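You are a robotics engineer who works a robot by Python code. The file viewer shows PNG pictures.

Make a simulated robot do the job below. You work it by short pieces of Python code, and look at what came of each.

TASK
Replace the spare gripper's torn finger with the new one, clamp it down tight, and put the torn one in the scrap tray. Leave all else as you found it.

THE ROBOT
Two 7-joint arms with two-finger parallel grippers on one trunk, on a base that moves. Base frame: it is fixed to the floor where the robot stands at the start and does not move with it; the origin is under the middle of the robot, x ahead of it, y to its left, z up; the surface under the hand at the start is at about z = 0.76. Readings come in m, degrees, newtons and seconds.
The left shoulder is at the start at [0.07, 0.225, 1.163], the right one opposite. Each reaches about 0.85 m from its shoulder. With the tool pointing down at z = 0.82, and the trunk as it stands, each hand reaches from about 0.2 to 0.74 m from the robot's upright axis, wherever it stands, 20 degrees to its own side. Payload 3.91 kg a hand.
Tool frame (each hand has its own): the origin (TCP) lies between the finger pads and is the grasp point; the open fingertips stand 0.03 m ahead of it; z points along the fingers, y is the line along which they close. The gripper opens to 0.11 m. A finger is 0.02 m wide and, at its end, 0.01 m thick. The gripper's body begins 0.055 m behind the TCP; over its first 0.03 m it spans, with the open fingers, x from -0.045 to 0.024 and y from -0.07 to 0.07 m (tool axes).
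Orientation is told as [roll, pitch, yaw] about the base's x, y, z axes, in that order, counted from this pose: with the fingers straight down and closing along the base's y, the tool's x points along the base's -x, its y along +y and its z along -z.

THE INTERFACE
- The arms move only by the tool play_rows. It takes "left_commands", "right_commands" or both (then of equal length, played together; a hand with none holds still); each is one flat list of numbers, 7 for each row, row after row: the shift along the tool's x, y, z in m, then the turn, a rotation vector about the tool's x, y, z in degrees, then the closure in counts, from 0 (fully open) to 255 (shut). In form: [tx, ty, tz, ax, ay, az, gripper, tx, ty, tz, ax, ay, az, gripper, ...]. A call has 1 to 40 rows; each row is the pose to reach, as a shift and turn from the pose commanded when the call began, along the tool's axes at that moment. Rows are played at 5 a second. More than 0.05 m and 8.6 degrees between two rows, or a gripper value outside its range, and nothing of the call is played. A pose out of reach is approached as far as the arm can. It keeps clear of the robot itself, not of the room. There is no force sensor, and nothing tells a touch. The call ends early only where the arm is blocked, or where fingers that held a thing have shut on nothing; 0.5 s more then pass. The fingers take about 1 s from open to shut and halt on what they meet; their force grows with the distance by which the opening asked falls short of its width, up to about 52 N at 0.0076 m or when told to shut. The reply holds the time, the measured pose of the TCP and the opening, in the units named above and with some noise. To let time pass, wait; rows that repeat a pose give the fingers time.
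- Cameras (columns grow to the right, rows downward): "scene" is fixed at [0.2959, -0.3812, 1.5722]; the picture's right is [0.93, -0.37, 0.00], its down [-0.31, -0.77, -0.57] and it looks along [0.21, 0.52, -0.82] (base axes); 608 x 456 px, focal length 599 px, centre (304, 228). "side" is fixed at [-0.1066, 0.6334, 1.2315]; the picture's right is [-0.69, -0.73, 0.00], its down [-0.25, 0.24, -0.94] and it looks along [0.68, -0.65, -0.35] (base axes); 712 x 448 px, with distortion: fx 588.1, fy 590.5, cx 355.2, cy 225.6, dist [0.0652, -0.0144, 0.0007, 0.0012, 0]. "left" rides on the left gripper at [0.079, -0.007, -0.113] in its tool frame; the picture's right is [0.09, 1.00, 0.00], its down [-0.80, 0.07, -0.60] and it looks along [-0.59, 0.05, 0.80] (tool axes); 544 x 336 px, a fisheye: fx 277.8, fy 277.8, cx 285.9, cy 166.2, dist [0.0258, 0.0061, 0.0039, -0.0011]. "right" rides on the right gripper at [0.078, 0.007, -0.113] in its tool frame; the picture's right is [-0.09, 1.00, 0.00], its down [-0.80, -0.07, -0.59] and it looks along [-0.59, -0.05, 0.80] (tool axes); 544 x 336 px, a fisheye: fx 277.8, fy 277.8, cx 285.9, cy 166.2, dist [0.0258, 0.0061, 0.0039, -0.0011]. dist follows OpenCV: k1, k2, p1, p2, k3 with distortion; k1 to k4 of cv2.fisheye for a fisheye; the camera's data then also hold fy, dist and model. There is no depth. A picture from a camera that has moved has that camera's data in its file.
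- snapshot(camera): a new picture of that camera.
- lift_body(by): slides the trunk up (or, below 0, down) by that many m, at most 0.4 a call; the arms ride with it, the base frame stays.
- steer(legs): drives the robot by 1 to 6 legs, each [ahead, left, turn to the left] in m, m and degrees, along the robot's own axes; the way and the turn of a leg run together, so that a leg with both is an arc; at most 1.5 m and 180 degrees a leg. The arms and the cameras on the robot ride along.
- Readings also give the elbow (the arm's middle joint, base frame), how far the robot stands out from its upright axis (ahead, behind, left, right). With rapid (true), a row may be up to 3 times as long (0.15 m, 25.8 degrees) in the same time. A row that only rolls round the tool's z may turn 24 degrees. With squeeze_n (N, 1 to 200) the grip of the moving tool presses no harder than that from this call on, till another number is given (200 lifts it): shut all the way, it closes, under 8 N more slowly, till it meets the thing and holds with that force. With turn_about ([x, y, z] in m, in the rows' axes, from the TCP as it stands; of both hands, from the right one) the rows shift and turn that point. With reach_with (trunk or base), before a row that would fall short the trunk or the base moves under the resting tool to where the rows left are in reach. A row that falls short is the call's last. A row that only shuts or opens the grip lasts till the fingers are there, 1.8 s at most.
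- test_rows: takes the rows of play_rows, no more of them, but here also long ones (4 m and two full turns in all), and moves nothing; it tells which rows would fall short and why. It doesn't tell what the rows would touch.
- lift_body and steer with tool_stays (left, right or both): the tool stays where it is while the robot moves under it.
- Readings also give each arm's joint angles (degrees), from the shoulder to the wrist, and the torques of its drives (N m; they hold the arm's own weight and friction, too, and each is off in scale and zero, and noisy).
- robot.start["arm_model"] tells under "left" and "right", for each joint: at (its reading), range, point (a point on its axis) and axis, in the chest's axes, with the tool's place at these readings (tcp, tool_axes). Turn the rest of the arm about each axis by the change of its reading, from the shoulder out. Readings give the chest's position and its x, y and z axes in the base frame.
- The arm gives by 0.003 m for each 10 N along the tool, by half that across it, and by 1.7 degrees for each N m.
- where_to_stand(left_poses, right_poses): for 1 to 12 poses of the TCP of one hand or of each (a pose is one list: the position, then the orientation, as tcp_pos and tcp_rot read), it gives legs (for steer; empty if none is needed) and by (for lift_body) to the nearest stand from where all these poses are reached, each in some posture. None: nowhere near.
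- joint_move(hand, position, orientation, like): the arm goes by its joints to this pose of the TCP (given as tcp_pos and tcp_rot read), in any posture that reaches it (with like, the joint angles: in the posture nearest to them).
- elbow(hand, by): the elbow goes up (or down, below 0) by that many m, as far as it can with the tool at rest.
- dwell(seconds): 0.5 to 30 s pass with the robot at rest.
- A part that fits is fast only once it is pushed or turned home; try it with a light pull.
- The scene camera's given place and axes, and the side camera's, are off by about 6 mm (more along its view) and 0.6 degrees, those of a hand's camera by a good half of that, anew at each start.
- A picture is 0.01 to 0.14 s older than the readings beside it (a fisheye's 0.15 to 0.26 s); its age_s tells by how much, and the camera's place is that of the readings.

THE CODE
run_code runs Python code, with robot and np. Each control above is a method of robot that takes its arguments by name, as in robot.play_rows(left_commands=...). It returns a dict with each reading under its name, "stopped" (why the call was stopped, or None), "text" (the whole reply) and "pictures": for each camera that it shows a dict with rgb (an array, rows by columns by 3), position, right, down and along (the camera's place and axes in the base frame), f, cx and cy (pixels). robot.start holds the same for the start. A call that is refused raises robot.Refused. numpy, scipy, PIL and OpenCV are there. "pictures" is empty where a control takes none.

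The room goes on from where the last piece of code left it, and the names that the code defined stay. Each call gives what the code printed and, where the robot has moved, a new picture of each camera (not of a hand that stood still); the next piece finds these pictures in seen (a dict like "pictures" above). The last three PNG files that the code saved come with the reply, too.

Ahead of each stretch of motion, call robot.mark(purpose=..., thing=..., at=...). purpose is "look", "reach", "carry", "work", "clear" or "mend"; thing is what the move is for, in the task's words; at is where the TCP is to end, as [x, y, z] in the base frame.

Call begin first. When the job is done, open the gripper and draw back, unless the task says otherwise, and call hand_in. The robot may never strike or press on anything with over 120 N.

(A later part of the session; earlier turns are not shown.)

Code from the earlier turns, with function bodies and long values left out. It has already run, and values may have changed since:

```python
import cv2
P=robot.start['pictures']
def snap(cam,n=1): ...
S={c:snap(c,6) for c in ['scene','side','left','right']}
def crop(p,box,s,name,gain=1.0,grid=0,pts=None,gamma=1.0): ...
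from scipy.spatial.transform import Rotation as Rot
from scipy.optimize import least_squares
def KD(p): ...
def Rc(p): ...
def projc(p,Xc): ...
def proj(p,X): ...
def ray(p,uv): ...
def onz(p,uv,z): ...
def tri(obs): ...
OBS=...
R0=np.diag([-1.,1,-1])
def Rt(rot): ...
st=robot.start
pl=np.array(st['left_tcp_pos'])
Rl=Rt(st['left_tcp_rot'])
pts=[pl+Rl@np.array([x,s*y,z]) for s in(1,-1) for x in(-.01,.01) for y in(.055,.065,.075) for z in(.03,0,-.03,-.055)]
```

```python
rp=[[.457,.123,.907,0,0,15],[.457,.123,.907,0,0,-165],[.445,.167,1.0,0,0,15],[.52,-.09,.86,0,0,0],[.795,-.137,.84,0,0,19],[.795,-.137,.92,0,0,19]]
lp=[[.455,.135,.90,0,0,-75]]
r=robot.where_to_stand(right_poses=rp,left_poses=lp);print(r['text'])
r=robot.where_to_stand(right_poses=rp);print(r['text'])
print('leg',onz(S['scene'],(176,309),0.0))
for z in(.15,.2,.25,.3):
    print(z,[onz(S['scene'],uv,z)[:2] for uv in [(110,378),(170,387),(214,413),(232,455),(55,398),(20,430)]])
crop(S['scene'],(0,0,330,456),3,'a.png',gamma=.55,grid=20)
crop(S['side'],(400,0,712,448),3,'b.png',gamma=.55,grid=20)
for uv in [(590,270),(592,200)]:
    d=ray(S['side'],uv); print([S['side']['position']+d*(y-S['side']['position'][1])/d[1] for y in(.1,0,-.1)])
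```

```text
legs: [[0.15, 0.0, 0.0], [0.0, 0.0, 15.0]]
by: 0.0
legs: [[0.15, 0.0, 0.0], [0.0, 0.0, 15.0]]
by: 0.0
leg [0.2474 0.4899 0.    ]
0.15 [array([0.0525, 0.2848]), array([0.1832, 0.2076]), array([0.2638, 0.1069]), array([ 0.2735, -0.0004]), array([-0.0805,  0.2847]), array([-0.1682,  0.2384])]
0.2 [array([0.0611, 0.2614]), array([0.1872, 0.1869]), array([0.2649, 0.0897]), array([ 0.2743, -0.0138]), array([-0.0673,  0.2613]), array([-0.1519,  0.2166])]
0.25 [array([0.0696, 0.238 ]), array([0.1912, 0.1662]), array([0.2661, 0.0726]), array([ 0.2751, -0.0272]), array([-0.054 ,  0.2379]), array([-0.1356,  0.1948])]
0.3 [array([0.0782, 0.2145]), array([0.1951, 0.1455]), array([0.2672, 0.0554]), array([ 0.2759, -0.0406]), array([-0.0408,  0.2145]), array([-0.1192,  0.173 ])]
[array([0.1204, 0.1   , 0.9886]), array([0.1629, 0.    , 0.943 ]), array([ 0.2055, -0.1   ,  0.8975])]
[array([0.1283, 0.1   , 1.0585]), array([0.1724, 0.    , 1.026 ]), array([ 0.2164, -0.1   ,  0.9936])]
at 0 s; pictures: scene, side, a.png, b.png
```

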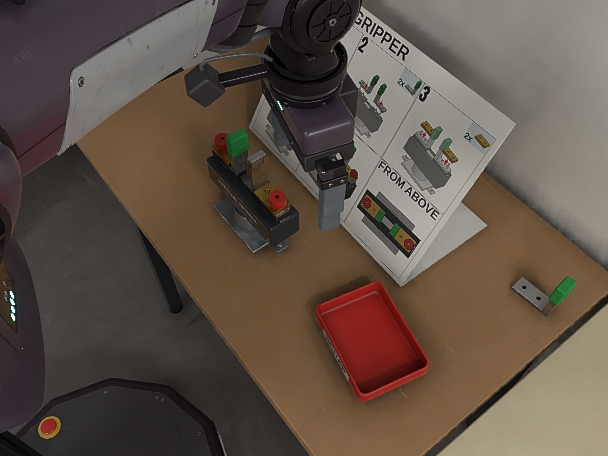

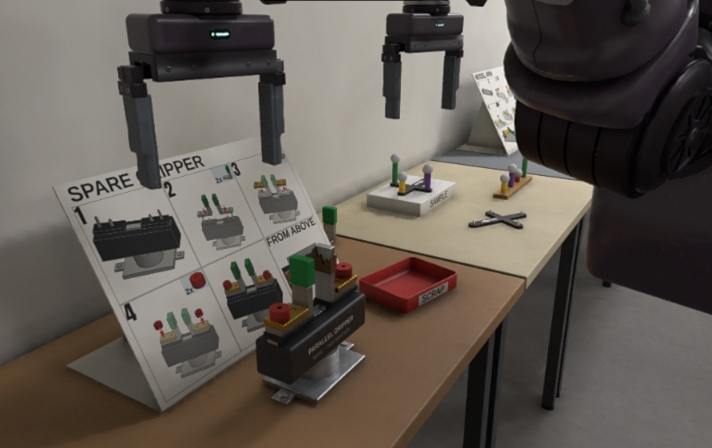

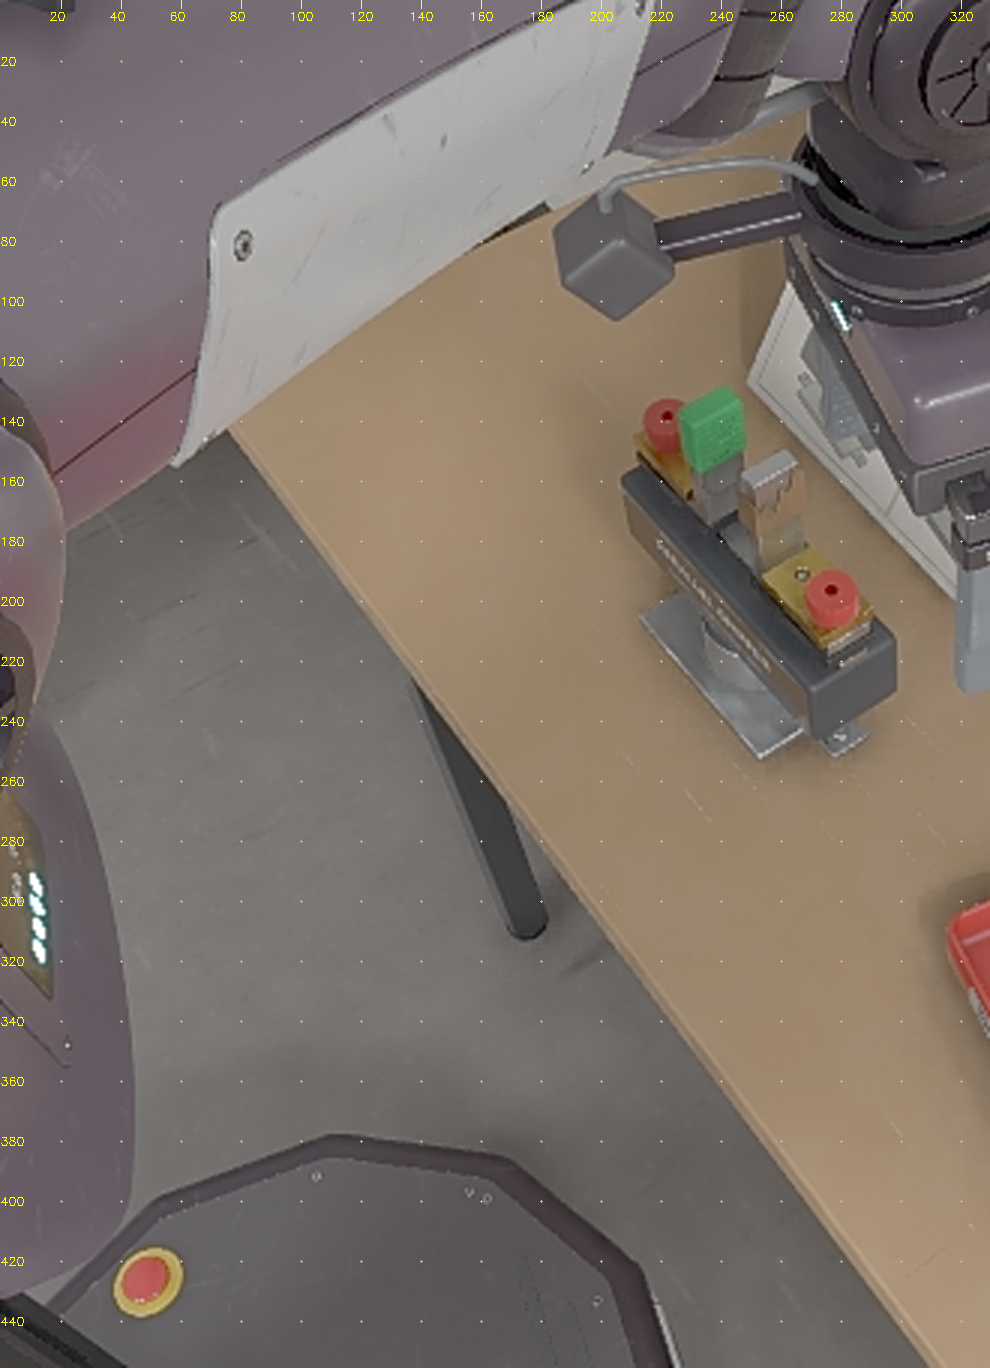

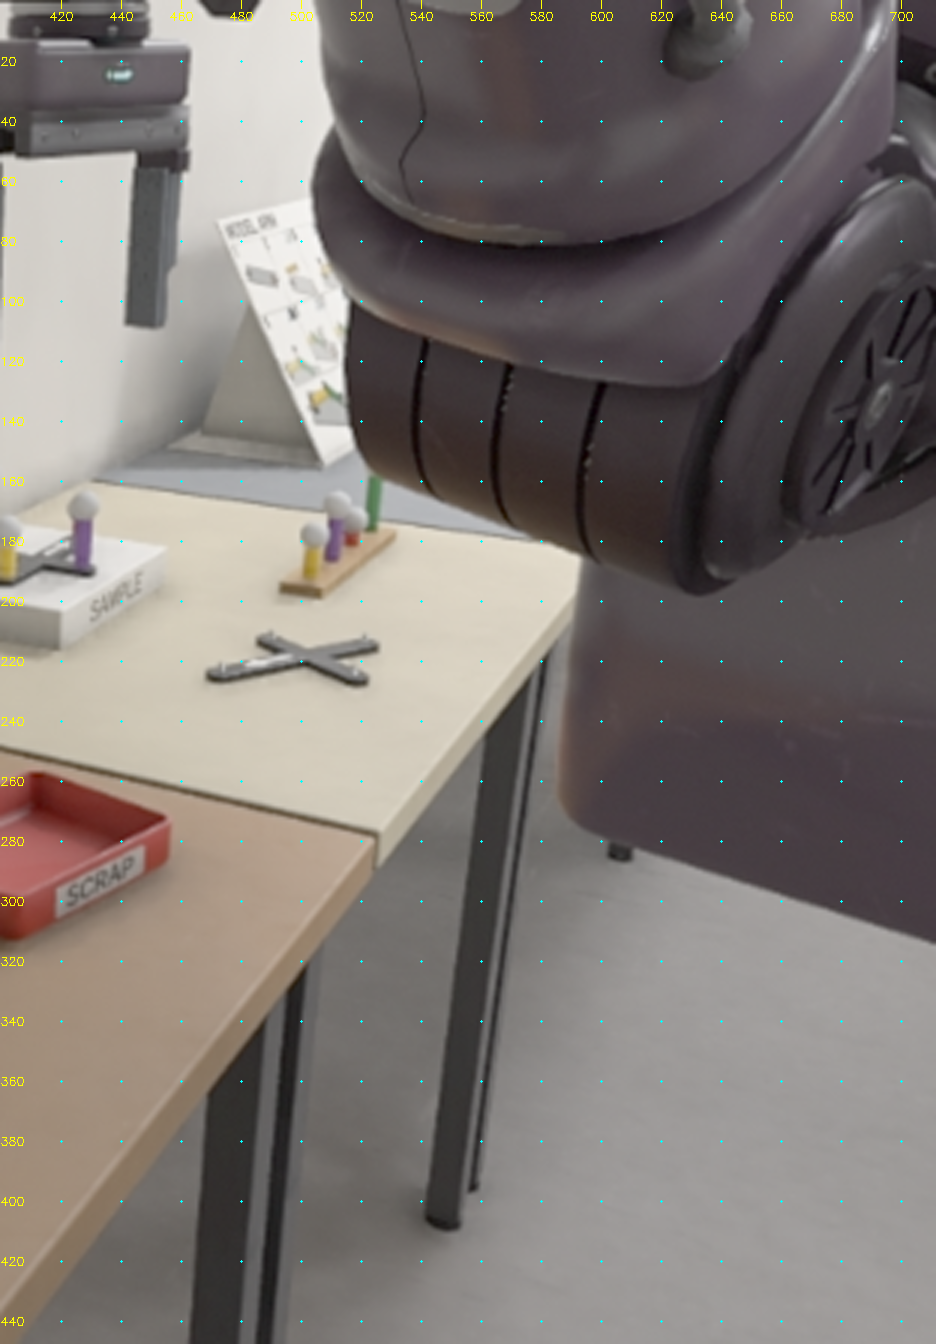

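```python
AM=robot.start['arm_model']
def fk(h,q):
    m=AM[h];R=np.eye(3);t=np.zeros(3);pts=[]
    for i in range(7):
        a=np.array(m['axis'][i]);a/=np.linalg.norm(a);p=np.array(m['point'][i])
        pts.append(R@p+t)
        Ri=Rot.from_rotvec(a*np.radians(q[i]-m['at'][i])).as_matrix()
        t=R@(p-Ri@p)+t;R=R@Ri
    return R@np.array(m['tcp'])+t,R@np.array(m['tool_axes']).T,pts
def ik(h,pos,rot,base,q0,cz=1.1622):
    Rb=Rot.from_euler('z',base[2],degrees=True).as_matrix()
    p=Rb.T@(np.array(pos)-[base[0]+.004,base[1],cz]);R=Rb.T@Rt(rot)
    rg=np.array(AM[h]['range']);rg[6]=[-720,720]
    def f(q):
        a,b,_=fk(h,q);return np.r_[(a-p)*1000,Rot.from_matrix(b@R.T).as_rotvec()*300,(q-q0)[:6]*.004]
    s=least_squares(f,np.clip(q0,rg[:,0]+.1,rg[:,1]-.1),bounds=(rg[:,0],rg[:,1]))
    return np.round(s.x),round(np.linalg.norm(s.fun[:6]),2)
qr=np.array(st['right_joint angles']);ql=np.array(st['left_joint angles'])
for base in [(.10,0,15),(.125,0,15),(.15,0,15),(.13,-.03,15)]:
    print(base)
    for p in rp: print('  ',p,*ik('right',p[:3],p[3:],base,qr))
    for p in lp: print('  L',p,*ik('left',p[:3],p[3:],base,ql))
print(onz(S['side'],(547,408),0),onz(S['side'],(557,397),0))
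```

```text
(0.1, 0, 15)
   [0.457, 0.123, 0.907, 0, 0, 15] [ 138.   -8. -134.  112.  -28.   29. -153.] 0.0
   [0.457, 0.123, 0.907, 0, 0, -165] [ 138.   -8. -134.  112.  -28.   29. -333.] 0.0
   [0.445, 0.167, 1.0, 0, 0, 15] [ 148.   -8. -126.  105.  -30.   44. -151.] 0.0
   [0.52, -0.09, 0.86, 0, 0, 0] [ 130.   34. -147.  125.  -47.   10. -176.] 0.0
   [0.795, -0.137, 0.84, 0, 0, 19] [ 103.   20. -147.   53.  -51.   40. -233.] 0.0
   [0.795, -0.137, 0.92, 0, 0, 19] [ 113.   21. -147.   56.  -59.   44. -237.] 0.0
  L [0.455, 0.135, 0.9, 0, 0, -75] [-66. 147.  67. 124. -65.  10.  90.] 49.47
(0.125, 0, 15)
   [0.457, 0.123, 0.907, 0, 0, 15] [ 139.   -9. -132.  115.  -27.   28. -150.] 0.0
   [0.457, 0.123, 0.907, 0, 0, -165] [ 139.   -9. -132.  115.  -27.   28. -330.] 0.0
   [0.445, 0.167, 1.0, 0, 0, 15] [ 149.   -8. -123.  108.  -30.   44. -147.] 0.0
   [0.52, -0.09, 0.86, 0, 0, 0] [ 131.   34. -147.  130.  -47.    8. -173.] 0.0
   [0.795, -0.137, 0.84, 0, 0, 19] [ 108.   24. -147.   64.  -50.   35. -230.] 0.0
   [0.795, -0.137, 0.92, 0, 0, 19] [ 117.   24. -147.   67.  -57.   40. -233.] 0.0
  L [0.455, 0.135, 0.9, 0, 0, -75] [-66. 147.  67. 128. -66.  10.  94.] 42.03
(0.15, 0, 15)
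   [0.457, 0.123, 0.907, 0, 0, 15] [ 141.  -10. -129.  117.  -27.   27. -146.] 0.0
   [0.457, 0.123, 0.907, 0, 0, -165] [ 141.  -10. -129.  117.  -27.   27. -326.] 0.0
   [0.445, 0.167, 1.0, 0, 0, 15] [ 151.   -9. -120.  111.  -29.   43. -143.] 0.0
   [0.52, -0.09, 0.86, 0, 0, 0] [ 132.   33. -147.  135.  -46.    6. -169.] 0.0
   [0.795, -0.137, 0.84, 0, 0, 19] [ 111.   27. -147.   73.  -49.   31. -227.] 0.0
   [0.795, -0.137, 0.92, 0, 0, 19] [ 121.   28. -147.   75.  -56.   36. -229.] 0.0
  L [0.455, 0.135, 0.9, 0, 0, -75] [-66. 147.  68. 132. -66.   9.  97.] 35.8
(0.13, -0.03, 15)
   [0.457, 0.123, 0.907, 0, 0, 15] [ 138.  -13. -130.  109.  -27.   30. -148.] 0.0
   [0.457, 0.123, 0.907, 0, 0, -165] [ 138.  -13. -130.  109.  -27.   30. -328.] 0.0
   [0.445, 0.167, 1.0, 0, 0, 15] [ 148.  -13. -122.  102.  -30.   46. -146.] 0.0
   [0.52, -0.09, 0.86, 0, 0, 0] [ 132.   25. -147.  129.  -41.   10. -166.] 0.0
   [0.795, -0.137, 0.84, 0, 0, 19] [ 108.   21. -147.   64.  -48.   35. -225.] 0.0
   [0.795, -0.137, 0.92, 0, 0, 19] [ 117.   21. -147.   67.  -55.   40. -228.] 0.0
  L [0.455, 0.135, 0.9, 0, 0, -75] [-66. 147.  66. 127. -67.  10.  92.] 20.33
[ 0.6363 -0.9369  0.    ] [ 0.6432 -1.014   0.    ]
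at 0 s; pictures: none, as the robot has not moved
```

```python
LOG=[]
def info(r,h='right'):
    print('t',r['t'],'stop',r['stopped'],'pos',np.array(r[h+'_tcp_pos']),'rot',r[h+'_tcp_rot'],'w',r[h+'_gripper_width'])
    print('   q',r[h+'_joint angles'],'tau',r[h+'_joint torques'],'base',r['robot x, y, heading'],'chest',r['chest position'])
r0=robot.snapshot(camera='right'); print(r0.keys(), r0['text'])
robot.mark(purpose='reach',thing='nut of the torn finger',at=[.542,.101,1.118])
r=robot.steer(legs=[[.11,-.0145,15]]);print(r['text'])
```

```text
dict_keys(['stopped', 'text', 'taken', 'pictures']) taken
t: 1.9
left_tcp_pos: [0.3519, 0.4482, 1.1193]
left_tcp_rot: [0.0, 0.0, 14.5]
left_gripper_width: 0.11
left_joint angles: [9.8, 134.4, 8.1, 118.8, -81.7, 47.1, 121.7]
left_joint torques: [8.45, 10.41, 3.65, -4.65, -0.18, -0.13, 0.16]
left_elbow: [0.0502, 0.4358, 1.3749]
right_tcp_pos: [0.5392, 0.0967, 1.1189]
right_tcp_rot: [-0.1, 0.1, 14.6]
right_gripper_width: 0.1098
right_joint angles: [158.2, 3.0, -134.8, 99.6, -38.3, 61.2, -172.2]
right_joint torques: [11.07, 6.0, 1.97, -6.86, -0.16, 0.09, 0.11]
right_elbow: [0.3558, -0.1717, 1.4346]
trunk travel left (down, up): [-0.658, 0.282]
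robot x, y, heading: [0.106, 0.0007, 14.4]
stands out: [0.488, 0.265, 0.519, 0.293]
chest position: [0.1118, 0.0013, 1.1628]
chest axes: [[0.9682, 0.2501, -0.003], [-0.2501, 0.9682, -0.0015], [0.0025, 0.0022, 1.0]]
at 2 s; pictures: scene, right, left, side
```

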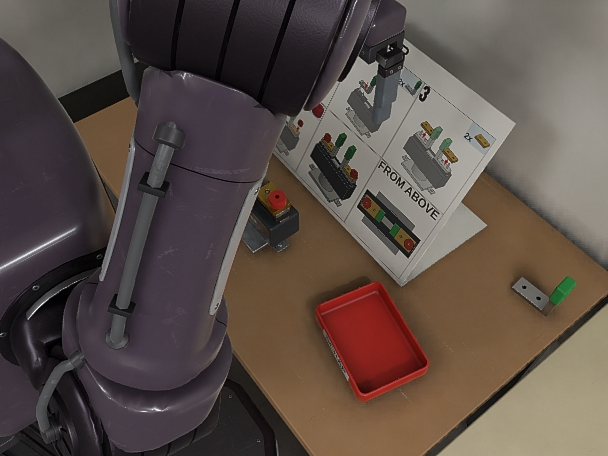

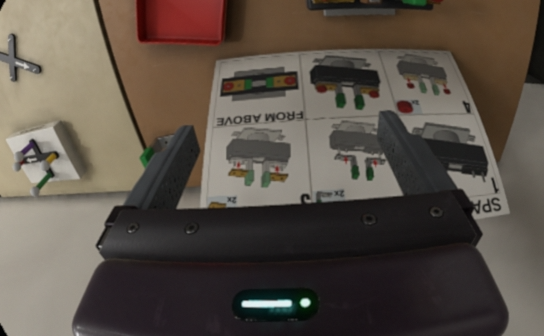

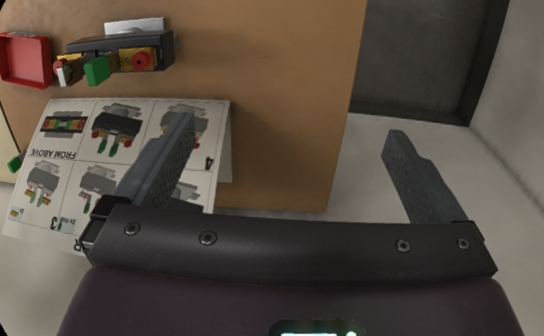

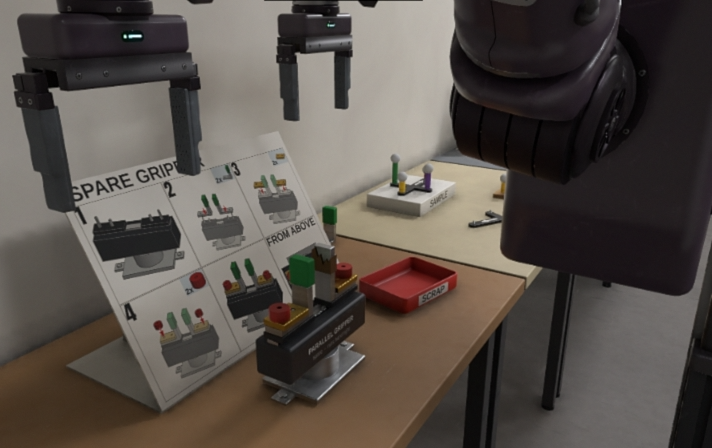

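```python
ps=[robot.snapshot(camera='right')['pictures']['right'] for i in range(5)]
for p in ps: print(p['position'],p['right'],p['along'])
def camrel(p,pos,rot):
    R=Rt(rot); return R.T@(p['position']-np.array(pos)), R.T@Rc(p).T
print(camrel(ps[0],r['right_tcp_pos'],r['right_tcp_rot']))
print(camrel(P['right'],st['right_tcp_pos'],st['right_tcp_rot']))
CMD=dict(p=np.array(r['right_tcp_pos'],float),R=Rt(r['right_tcp_rot']),yaw=14.6,g=0.)
def G(w): return float(np.clip(255*(1-w/.11),0,255))
def rows_for(poses):
    out=[];prev=np.zeros(3)
    for p,yaw,g in poses:
        R=Rt([0,0,yaw]) if np.isscalar(yaw) else Rt(yaw)
        rv=Rot.from_matrix(CMD['R'].T@R).as_rotvec(degrees=True)
        n=np.linalg.norm(rv)
        if n>1e-6:
            c=[rv*(1+k*360/n) for k in(-1,0,1)]; rv=min(c,key=lambda v:np.linalg.norm(v-prev))
        prev=rv
        out+=list(CMD['R'].T@(np.array(p)-CMD['p']))+list(rv)+[g]
    return [float(v) for v in out]
def line(p,yaw,g=None,n=None,start=None,step=.035,dyaw=8.3):
    p0,y0,g0=start if start is not None else (CMD['p'],CMD['yaw'],CMD['g'])
    p=np.array(p,float);p0=np.array(p0,float); g=g0 if g is None else g
    if n is None: n=int(max(1,np.ceil(np.linalg.norm(p-p0)/step),np.ceil(abs(yaw-y0)/dyaw)))
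    return [(p0+(p-p0)*s,y0+(yaw-y0)*s,g0+(g-g0)*s) for s in np.arange(1,n+1)/n]
def test(poses):
    t=robot.test_rows(right_commands=rows_for(poses));print(t['text']);return t
def play(poses,**kw):
    r=robot.play_rows(right_commands=rows_for(poses),**kw)
    p,yaw,g=poses[-1]
    CMD.update(p=np.array(p,float),R=Rt([0,0,yaw]) if np.isscalar(yaw) else Rt(yaw),yaw=yaw if np.isscalar(yaw) else yaw[2],g=g)
    info(r);print('   cmd',CMD['p'],round(CMD['yaw'],1),'err mm',np.round(1000*(np.array(r['right_tcp_pos'])-CMD['p']),1),'dyaw',round((r['right_tcp_rot'][2]-CMD['yaw']+180)%360-180,1))
    if r['stopped']: print(r['text'])
    LOG.append((dict(CMD),{k:v for k,v in r.items() if k!='pictures'}))
    return r
NUT=np.array([.4572,.1235,.890])
a=line([.480,.115,1.06],-75,G(.09))
b=line([.460,.122,1.01],-165,G(.07),start=a[-1])
c=line([NUT[0],NUT[1],.98],-255,G(.05),start=b[-1])
d=line([NUT[0],NUT[1],.908],-300,G(.036),start=c[-1])
t=test(a+b+c+d);print(t.keys())
```

```text
[0.463  0.0837 1.2311] [-0.1636  0.9865 -0.0028] [ 0.5863  0.095  -0.8045]
[0.463  0.0837 1.2311] [-0.1636  0.9865 -0.0028] [ 0.5863  0.095  -0.8045]
[0.463  0.0837 1.2311] [-0.1636  0.9865 -0.0028] [ 0.5863  0.095  -0.8045]
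[0.463  0.0837 1.2311] [-0.1636  0.9865 -0.0028] [ 0.5863  0.095  -0.8045]
[0.463  0.0837 1.2311] [-0.1636  0.9865 -0.0028] [ 0.5863  0.095  -0.8045]
(array([ 0.0772,  0.0064, -0.1121]), array([[-0.0904, -0.8003, -0.5927],
       [ 0.9959, -0.0721, -0.0545],
       [ 0.0009, -0.5952,  0.8036]]))
(array([ 0.078 ,  0.0078, -0.1124]), array([[-0.0874, -0.8016, -0.5915],
       [ 0.9962, -0.07  , -0.0522],
       [ 0.0004, -0.5938,  0.8046]]))
every row is in reach
dict_keys(['stopped', 'text', 'every row is in reach', 'pictures'])
at 2 s; pictures: scene, side
```

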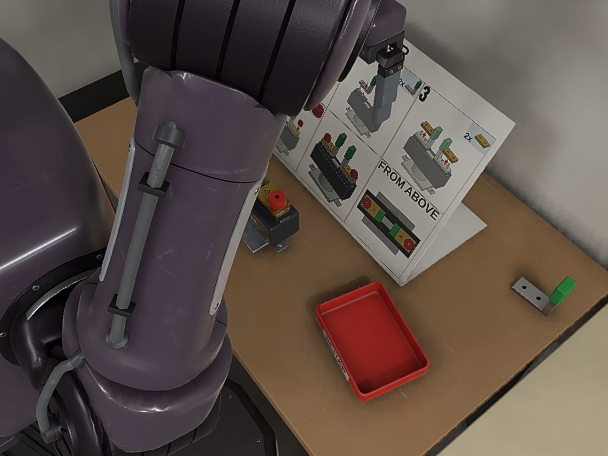

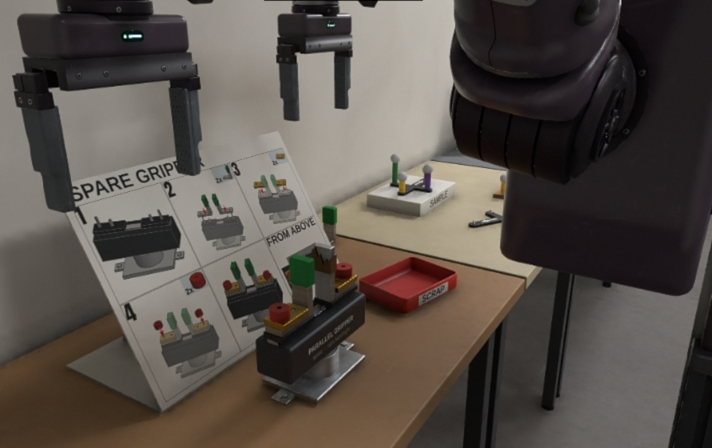

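```python
V={'r0':S['right'],'r1':snap('right',4)}
REL=[camrel(P['right'],st['right_tcp_pos'],st['right_tcp_rot']),camrel(V['r1'],r['right_tcp_pos'],r['right_tcp_rot'])]
def relmean():
    return np.mean([a for a,b in REL],0),Rot.from_matrix([b for a,b in REL]).mean().as_matrix()
def tcp_of(p):
    t,Rr=relmean(); R=Rc(p).T@Rr.T
    return p['position']-R@t,R
def rpy(R): return Rot.from_matrix(R@R0).as_euler('xyz',degrees=True)
def go(poses,name=None,n=4,**kw):
    r=play(poses,**kw)
    p=snap('right',1); p=snap('right',n if name else 1); p['w']=r['right_gripper_width']; p['cmd']=dict(CMD)
    REL.append(camrel(p,r['right_tcp_pos'],r['right_tcp_rot']))
    tp,tR=tcp_of(p); print('   fine pose',tp,rpy(tR).round(2),'err mm',np.round(1000*(tp-CMD['p']),2))
    if name: V[name]=p
    V['last']=p
    return r
S['left1']=snap('left',6)
robot.mark(purpose='reach',thing='nut of the torn finger',at=[NUT[0],NUT[1],.908])
r=go(line([.468,.119,1.04],-35,G(.09)),'a1')
r=go(line([.460,.122,1.0],-165,G(.07)),'a2')
r=go(line([NUT[0],NUT[1],.975],-255,G(.05)),'a3')
for k in('a1','a2','a3'): crop(V[k],(120,0,460,220),4,k+'.png',gamma=.7,grid=20)
```

```text
t 3.7 stop None pos [0.4671 0.1195 1.0388] rot [0.2, -0.1, -35.1] w 0.0901
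   q [145.0, 6.0, -118.2, 110.4, -49.6, 43.7, -113.7] tau [11.11, 5.99, 2.92, -5.66, -0.03, 0.26, 0.03] base [0.106, 0.0006, 14.4] chest [0.1116, 0.0012, 1.1628]
   cmd [0.468 0.119 1.04 ] -35.0 err mm [-0.9  0.5 -1.2] dyaw -0.1
   fine pose [0.4679 0.1195 1.0389] [  0.15  -0.18 -35.05] err mm [-0.07  0.49 -1.11]
t 8.1 stop None pos [0.4611 0.1218 0.9995] rot [0.0, -0.2, -165.0] w 0.0697
   q [125.1, 9.2, -104.6, 109.2, -69.9, 29.7, 10.3] tau [12.65, 3.99, 4.81, -3.52, -0.16, 0.17, 0.09] base [0.106, 0.0006, 14.4] chest [0.1119, 0.0013, 1.163]
   cmd [0.46  0.122 1.   ] -165.0 err mm [ 1.1 -0.2 -0.5] dyaw 0.0
   fine pose [0.4621 0.1219 1.0001] [   0.03   -0.15 -164.97] err mm [ 2.06 -0.12  0.13]
t 10.8 stop None pos [0.4567 0.1231 0.975 ] rot [0.0, -0.3, 104.6] w 0.0496
   q [120.1, 8.9, -104.0, 109.7, -70.9, 24.7, 101.3] tau [12.8, 3.54, 4.82, -2.72, -0.02, 0.19, 0.03] base [0.106, 0.0006, 14.4] chest [0.111, 0.0013, 1.1634]
   cmd [0.4572 0.1235 0.975 ] -255.0 err mm [-0.5 -0.4  0. ] dyaw -0.4
   fine pose [0.4591 0.123  0.9744] [ -0.03  -0.21 104.56] err mm [ 1.86 -0.5  -0.64]
at 11 s; pictures: scene, right, side, a1.png, a2.png, a3.png
```

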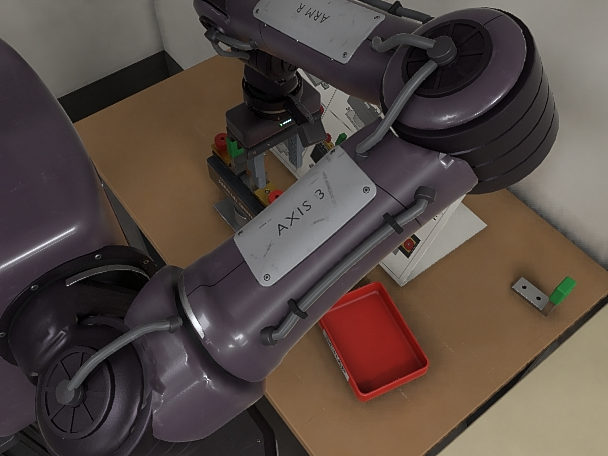

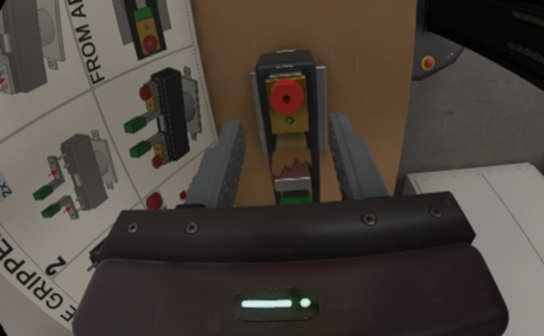

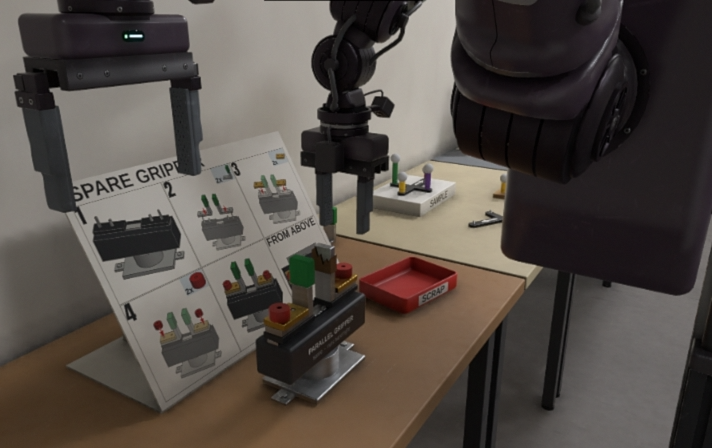

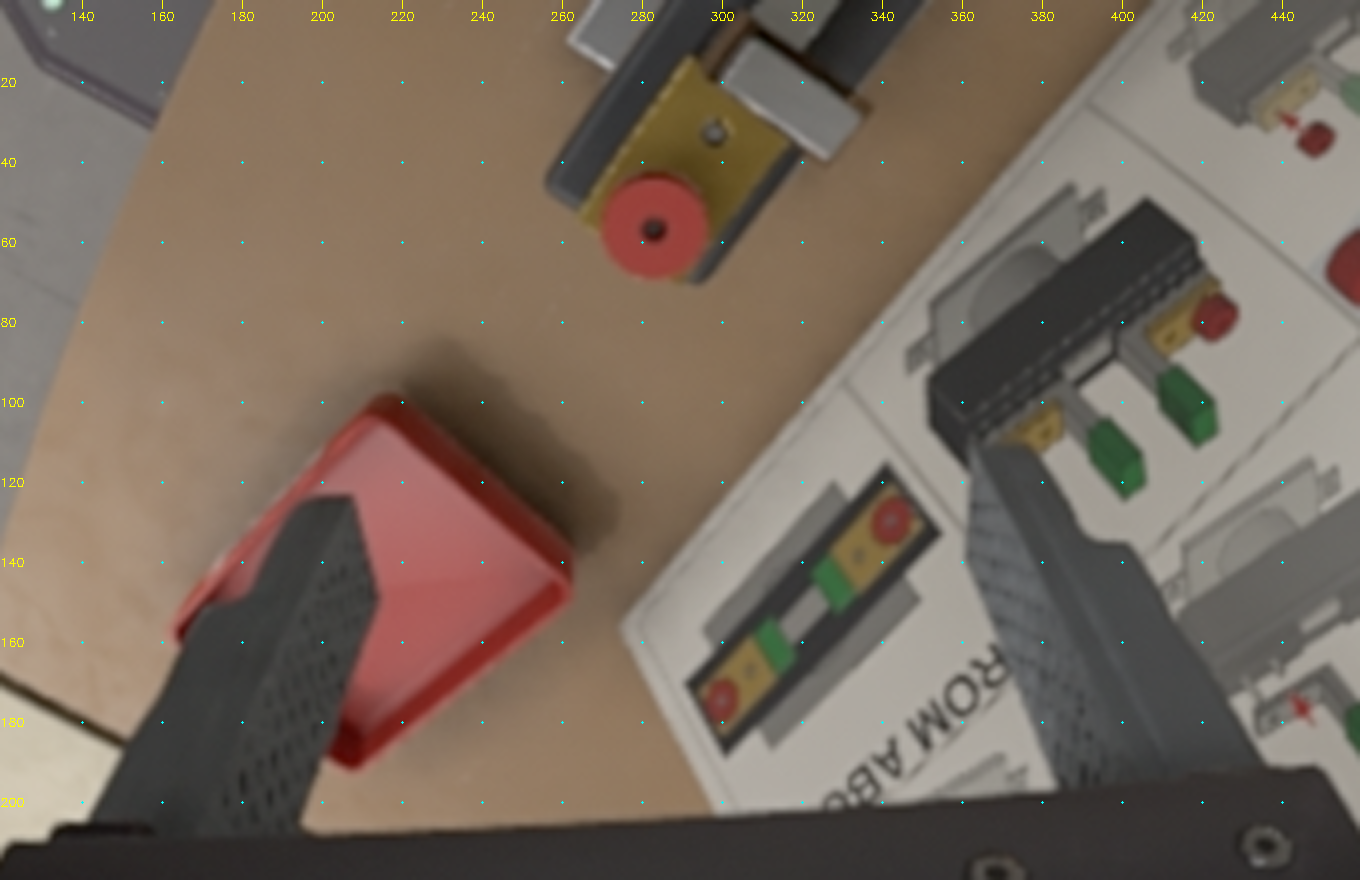

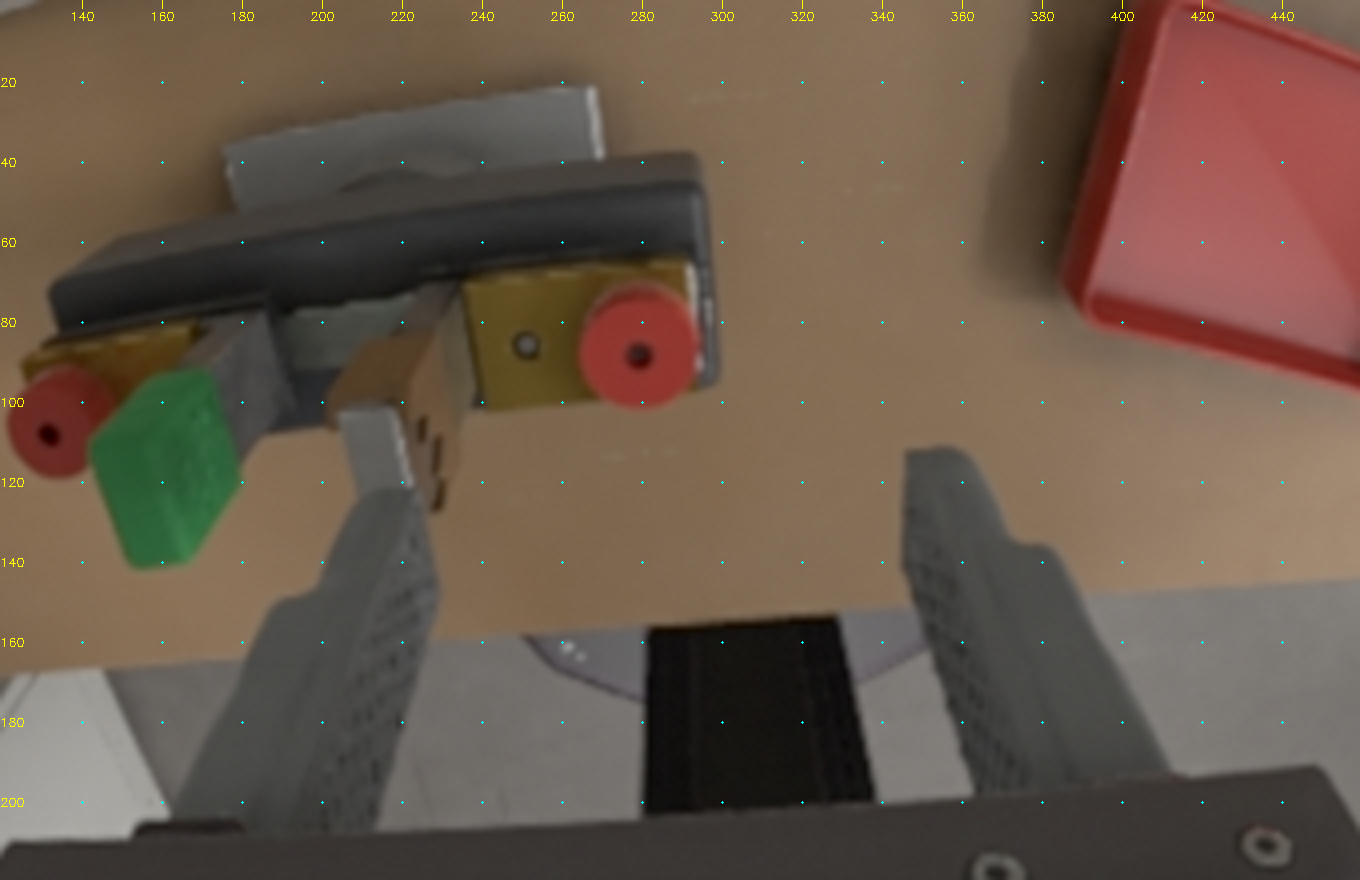

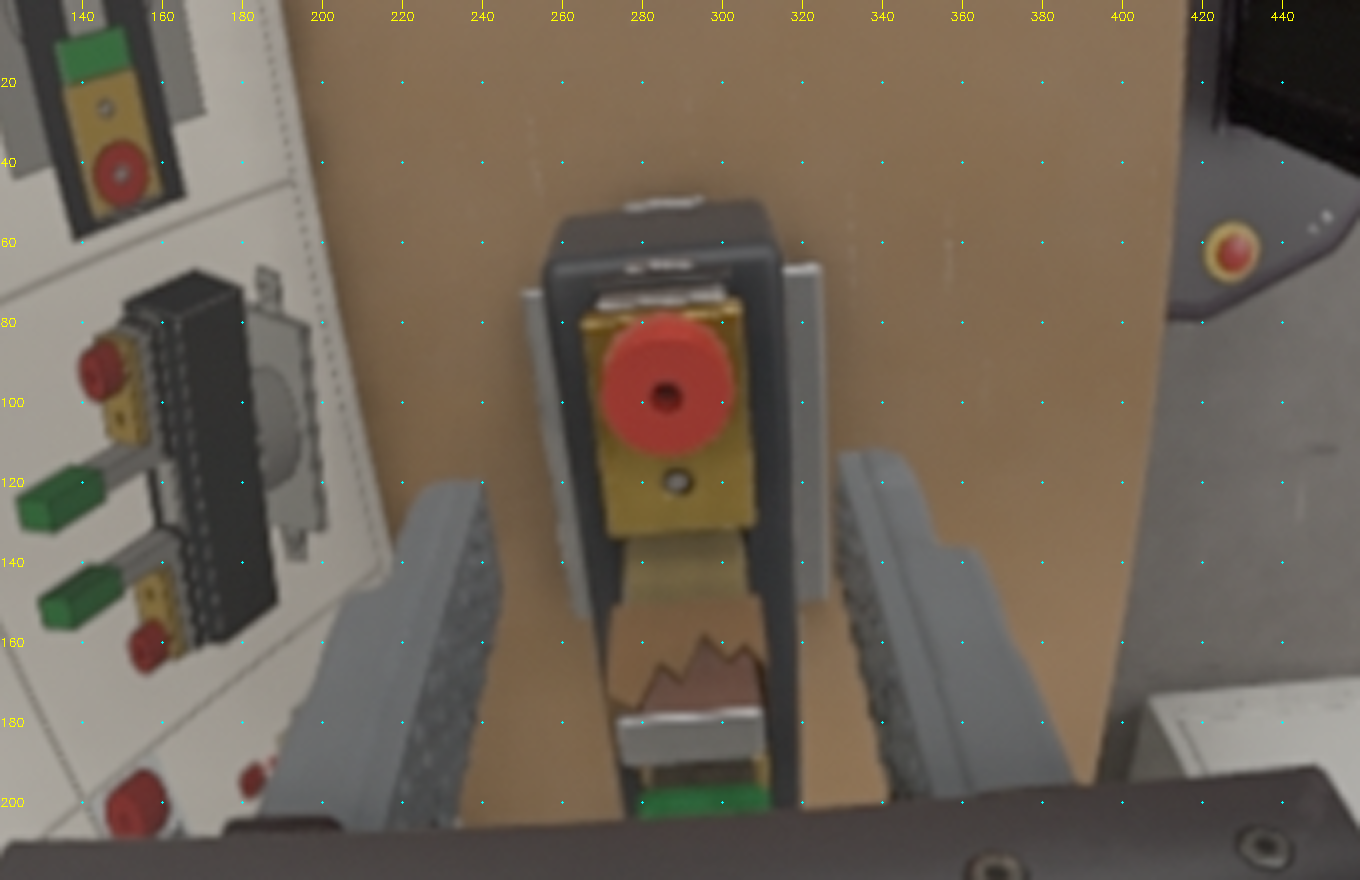

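```python
for a,b in REL: print(a*1000,Rot.from_matrix(b@relmean()[1].T).as_rotvec(degrees=True))
print(seen['right']['position'],V['a3']['position'])
crop(V['a1'],(250,0,350,80),12,'a1.png',gamma=.7,grid=10)
crop(V['a2'],(195,55,305,130),12,'a2.png',gamma=.7,grid=10)
crop(V['a3'],(245,55,335,200),9,'a3.png',gamma=.7,grid=10)
```

```text
[  78.     7.8 -112.4] [-0.0399  0.0499 -0.0642]
[  77.212     6.4319 -112.0768] [-0.0052 -0.0519  0.1085]
[  76.8099    7.8737 -112.2074] [ 0.0509 -0.1162 -0.0493]
[  78.4606    7.4635 -113.1746] [-0.0395  0.0321 -0.0397]
[  78.2698    4.7294 -111.8114] [0.0336 0.0861 0.0447]
[0.472  0.0456 1.0864] [0.472  0.0456 1.0864]
at 11 s; pictures: a1.png, a2.png, a3.png
```

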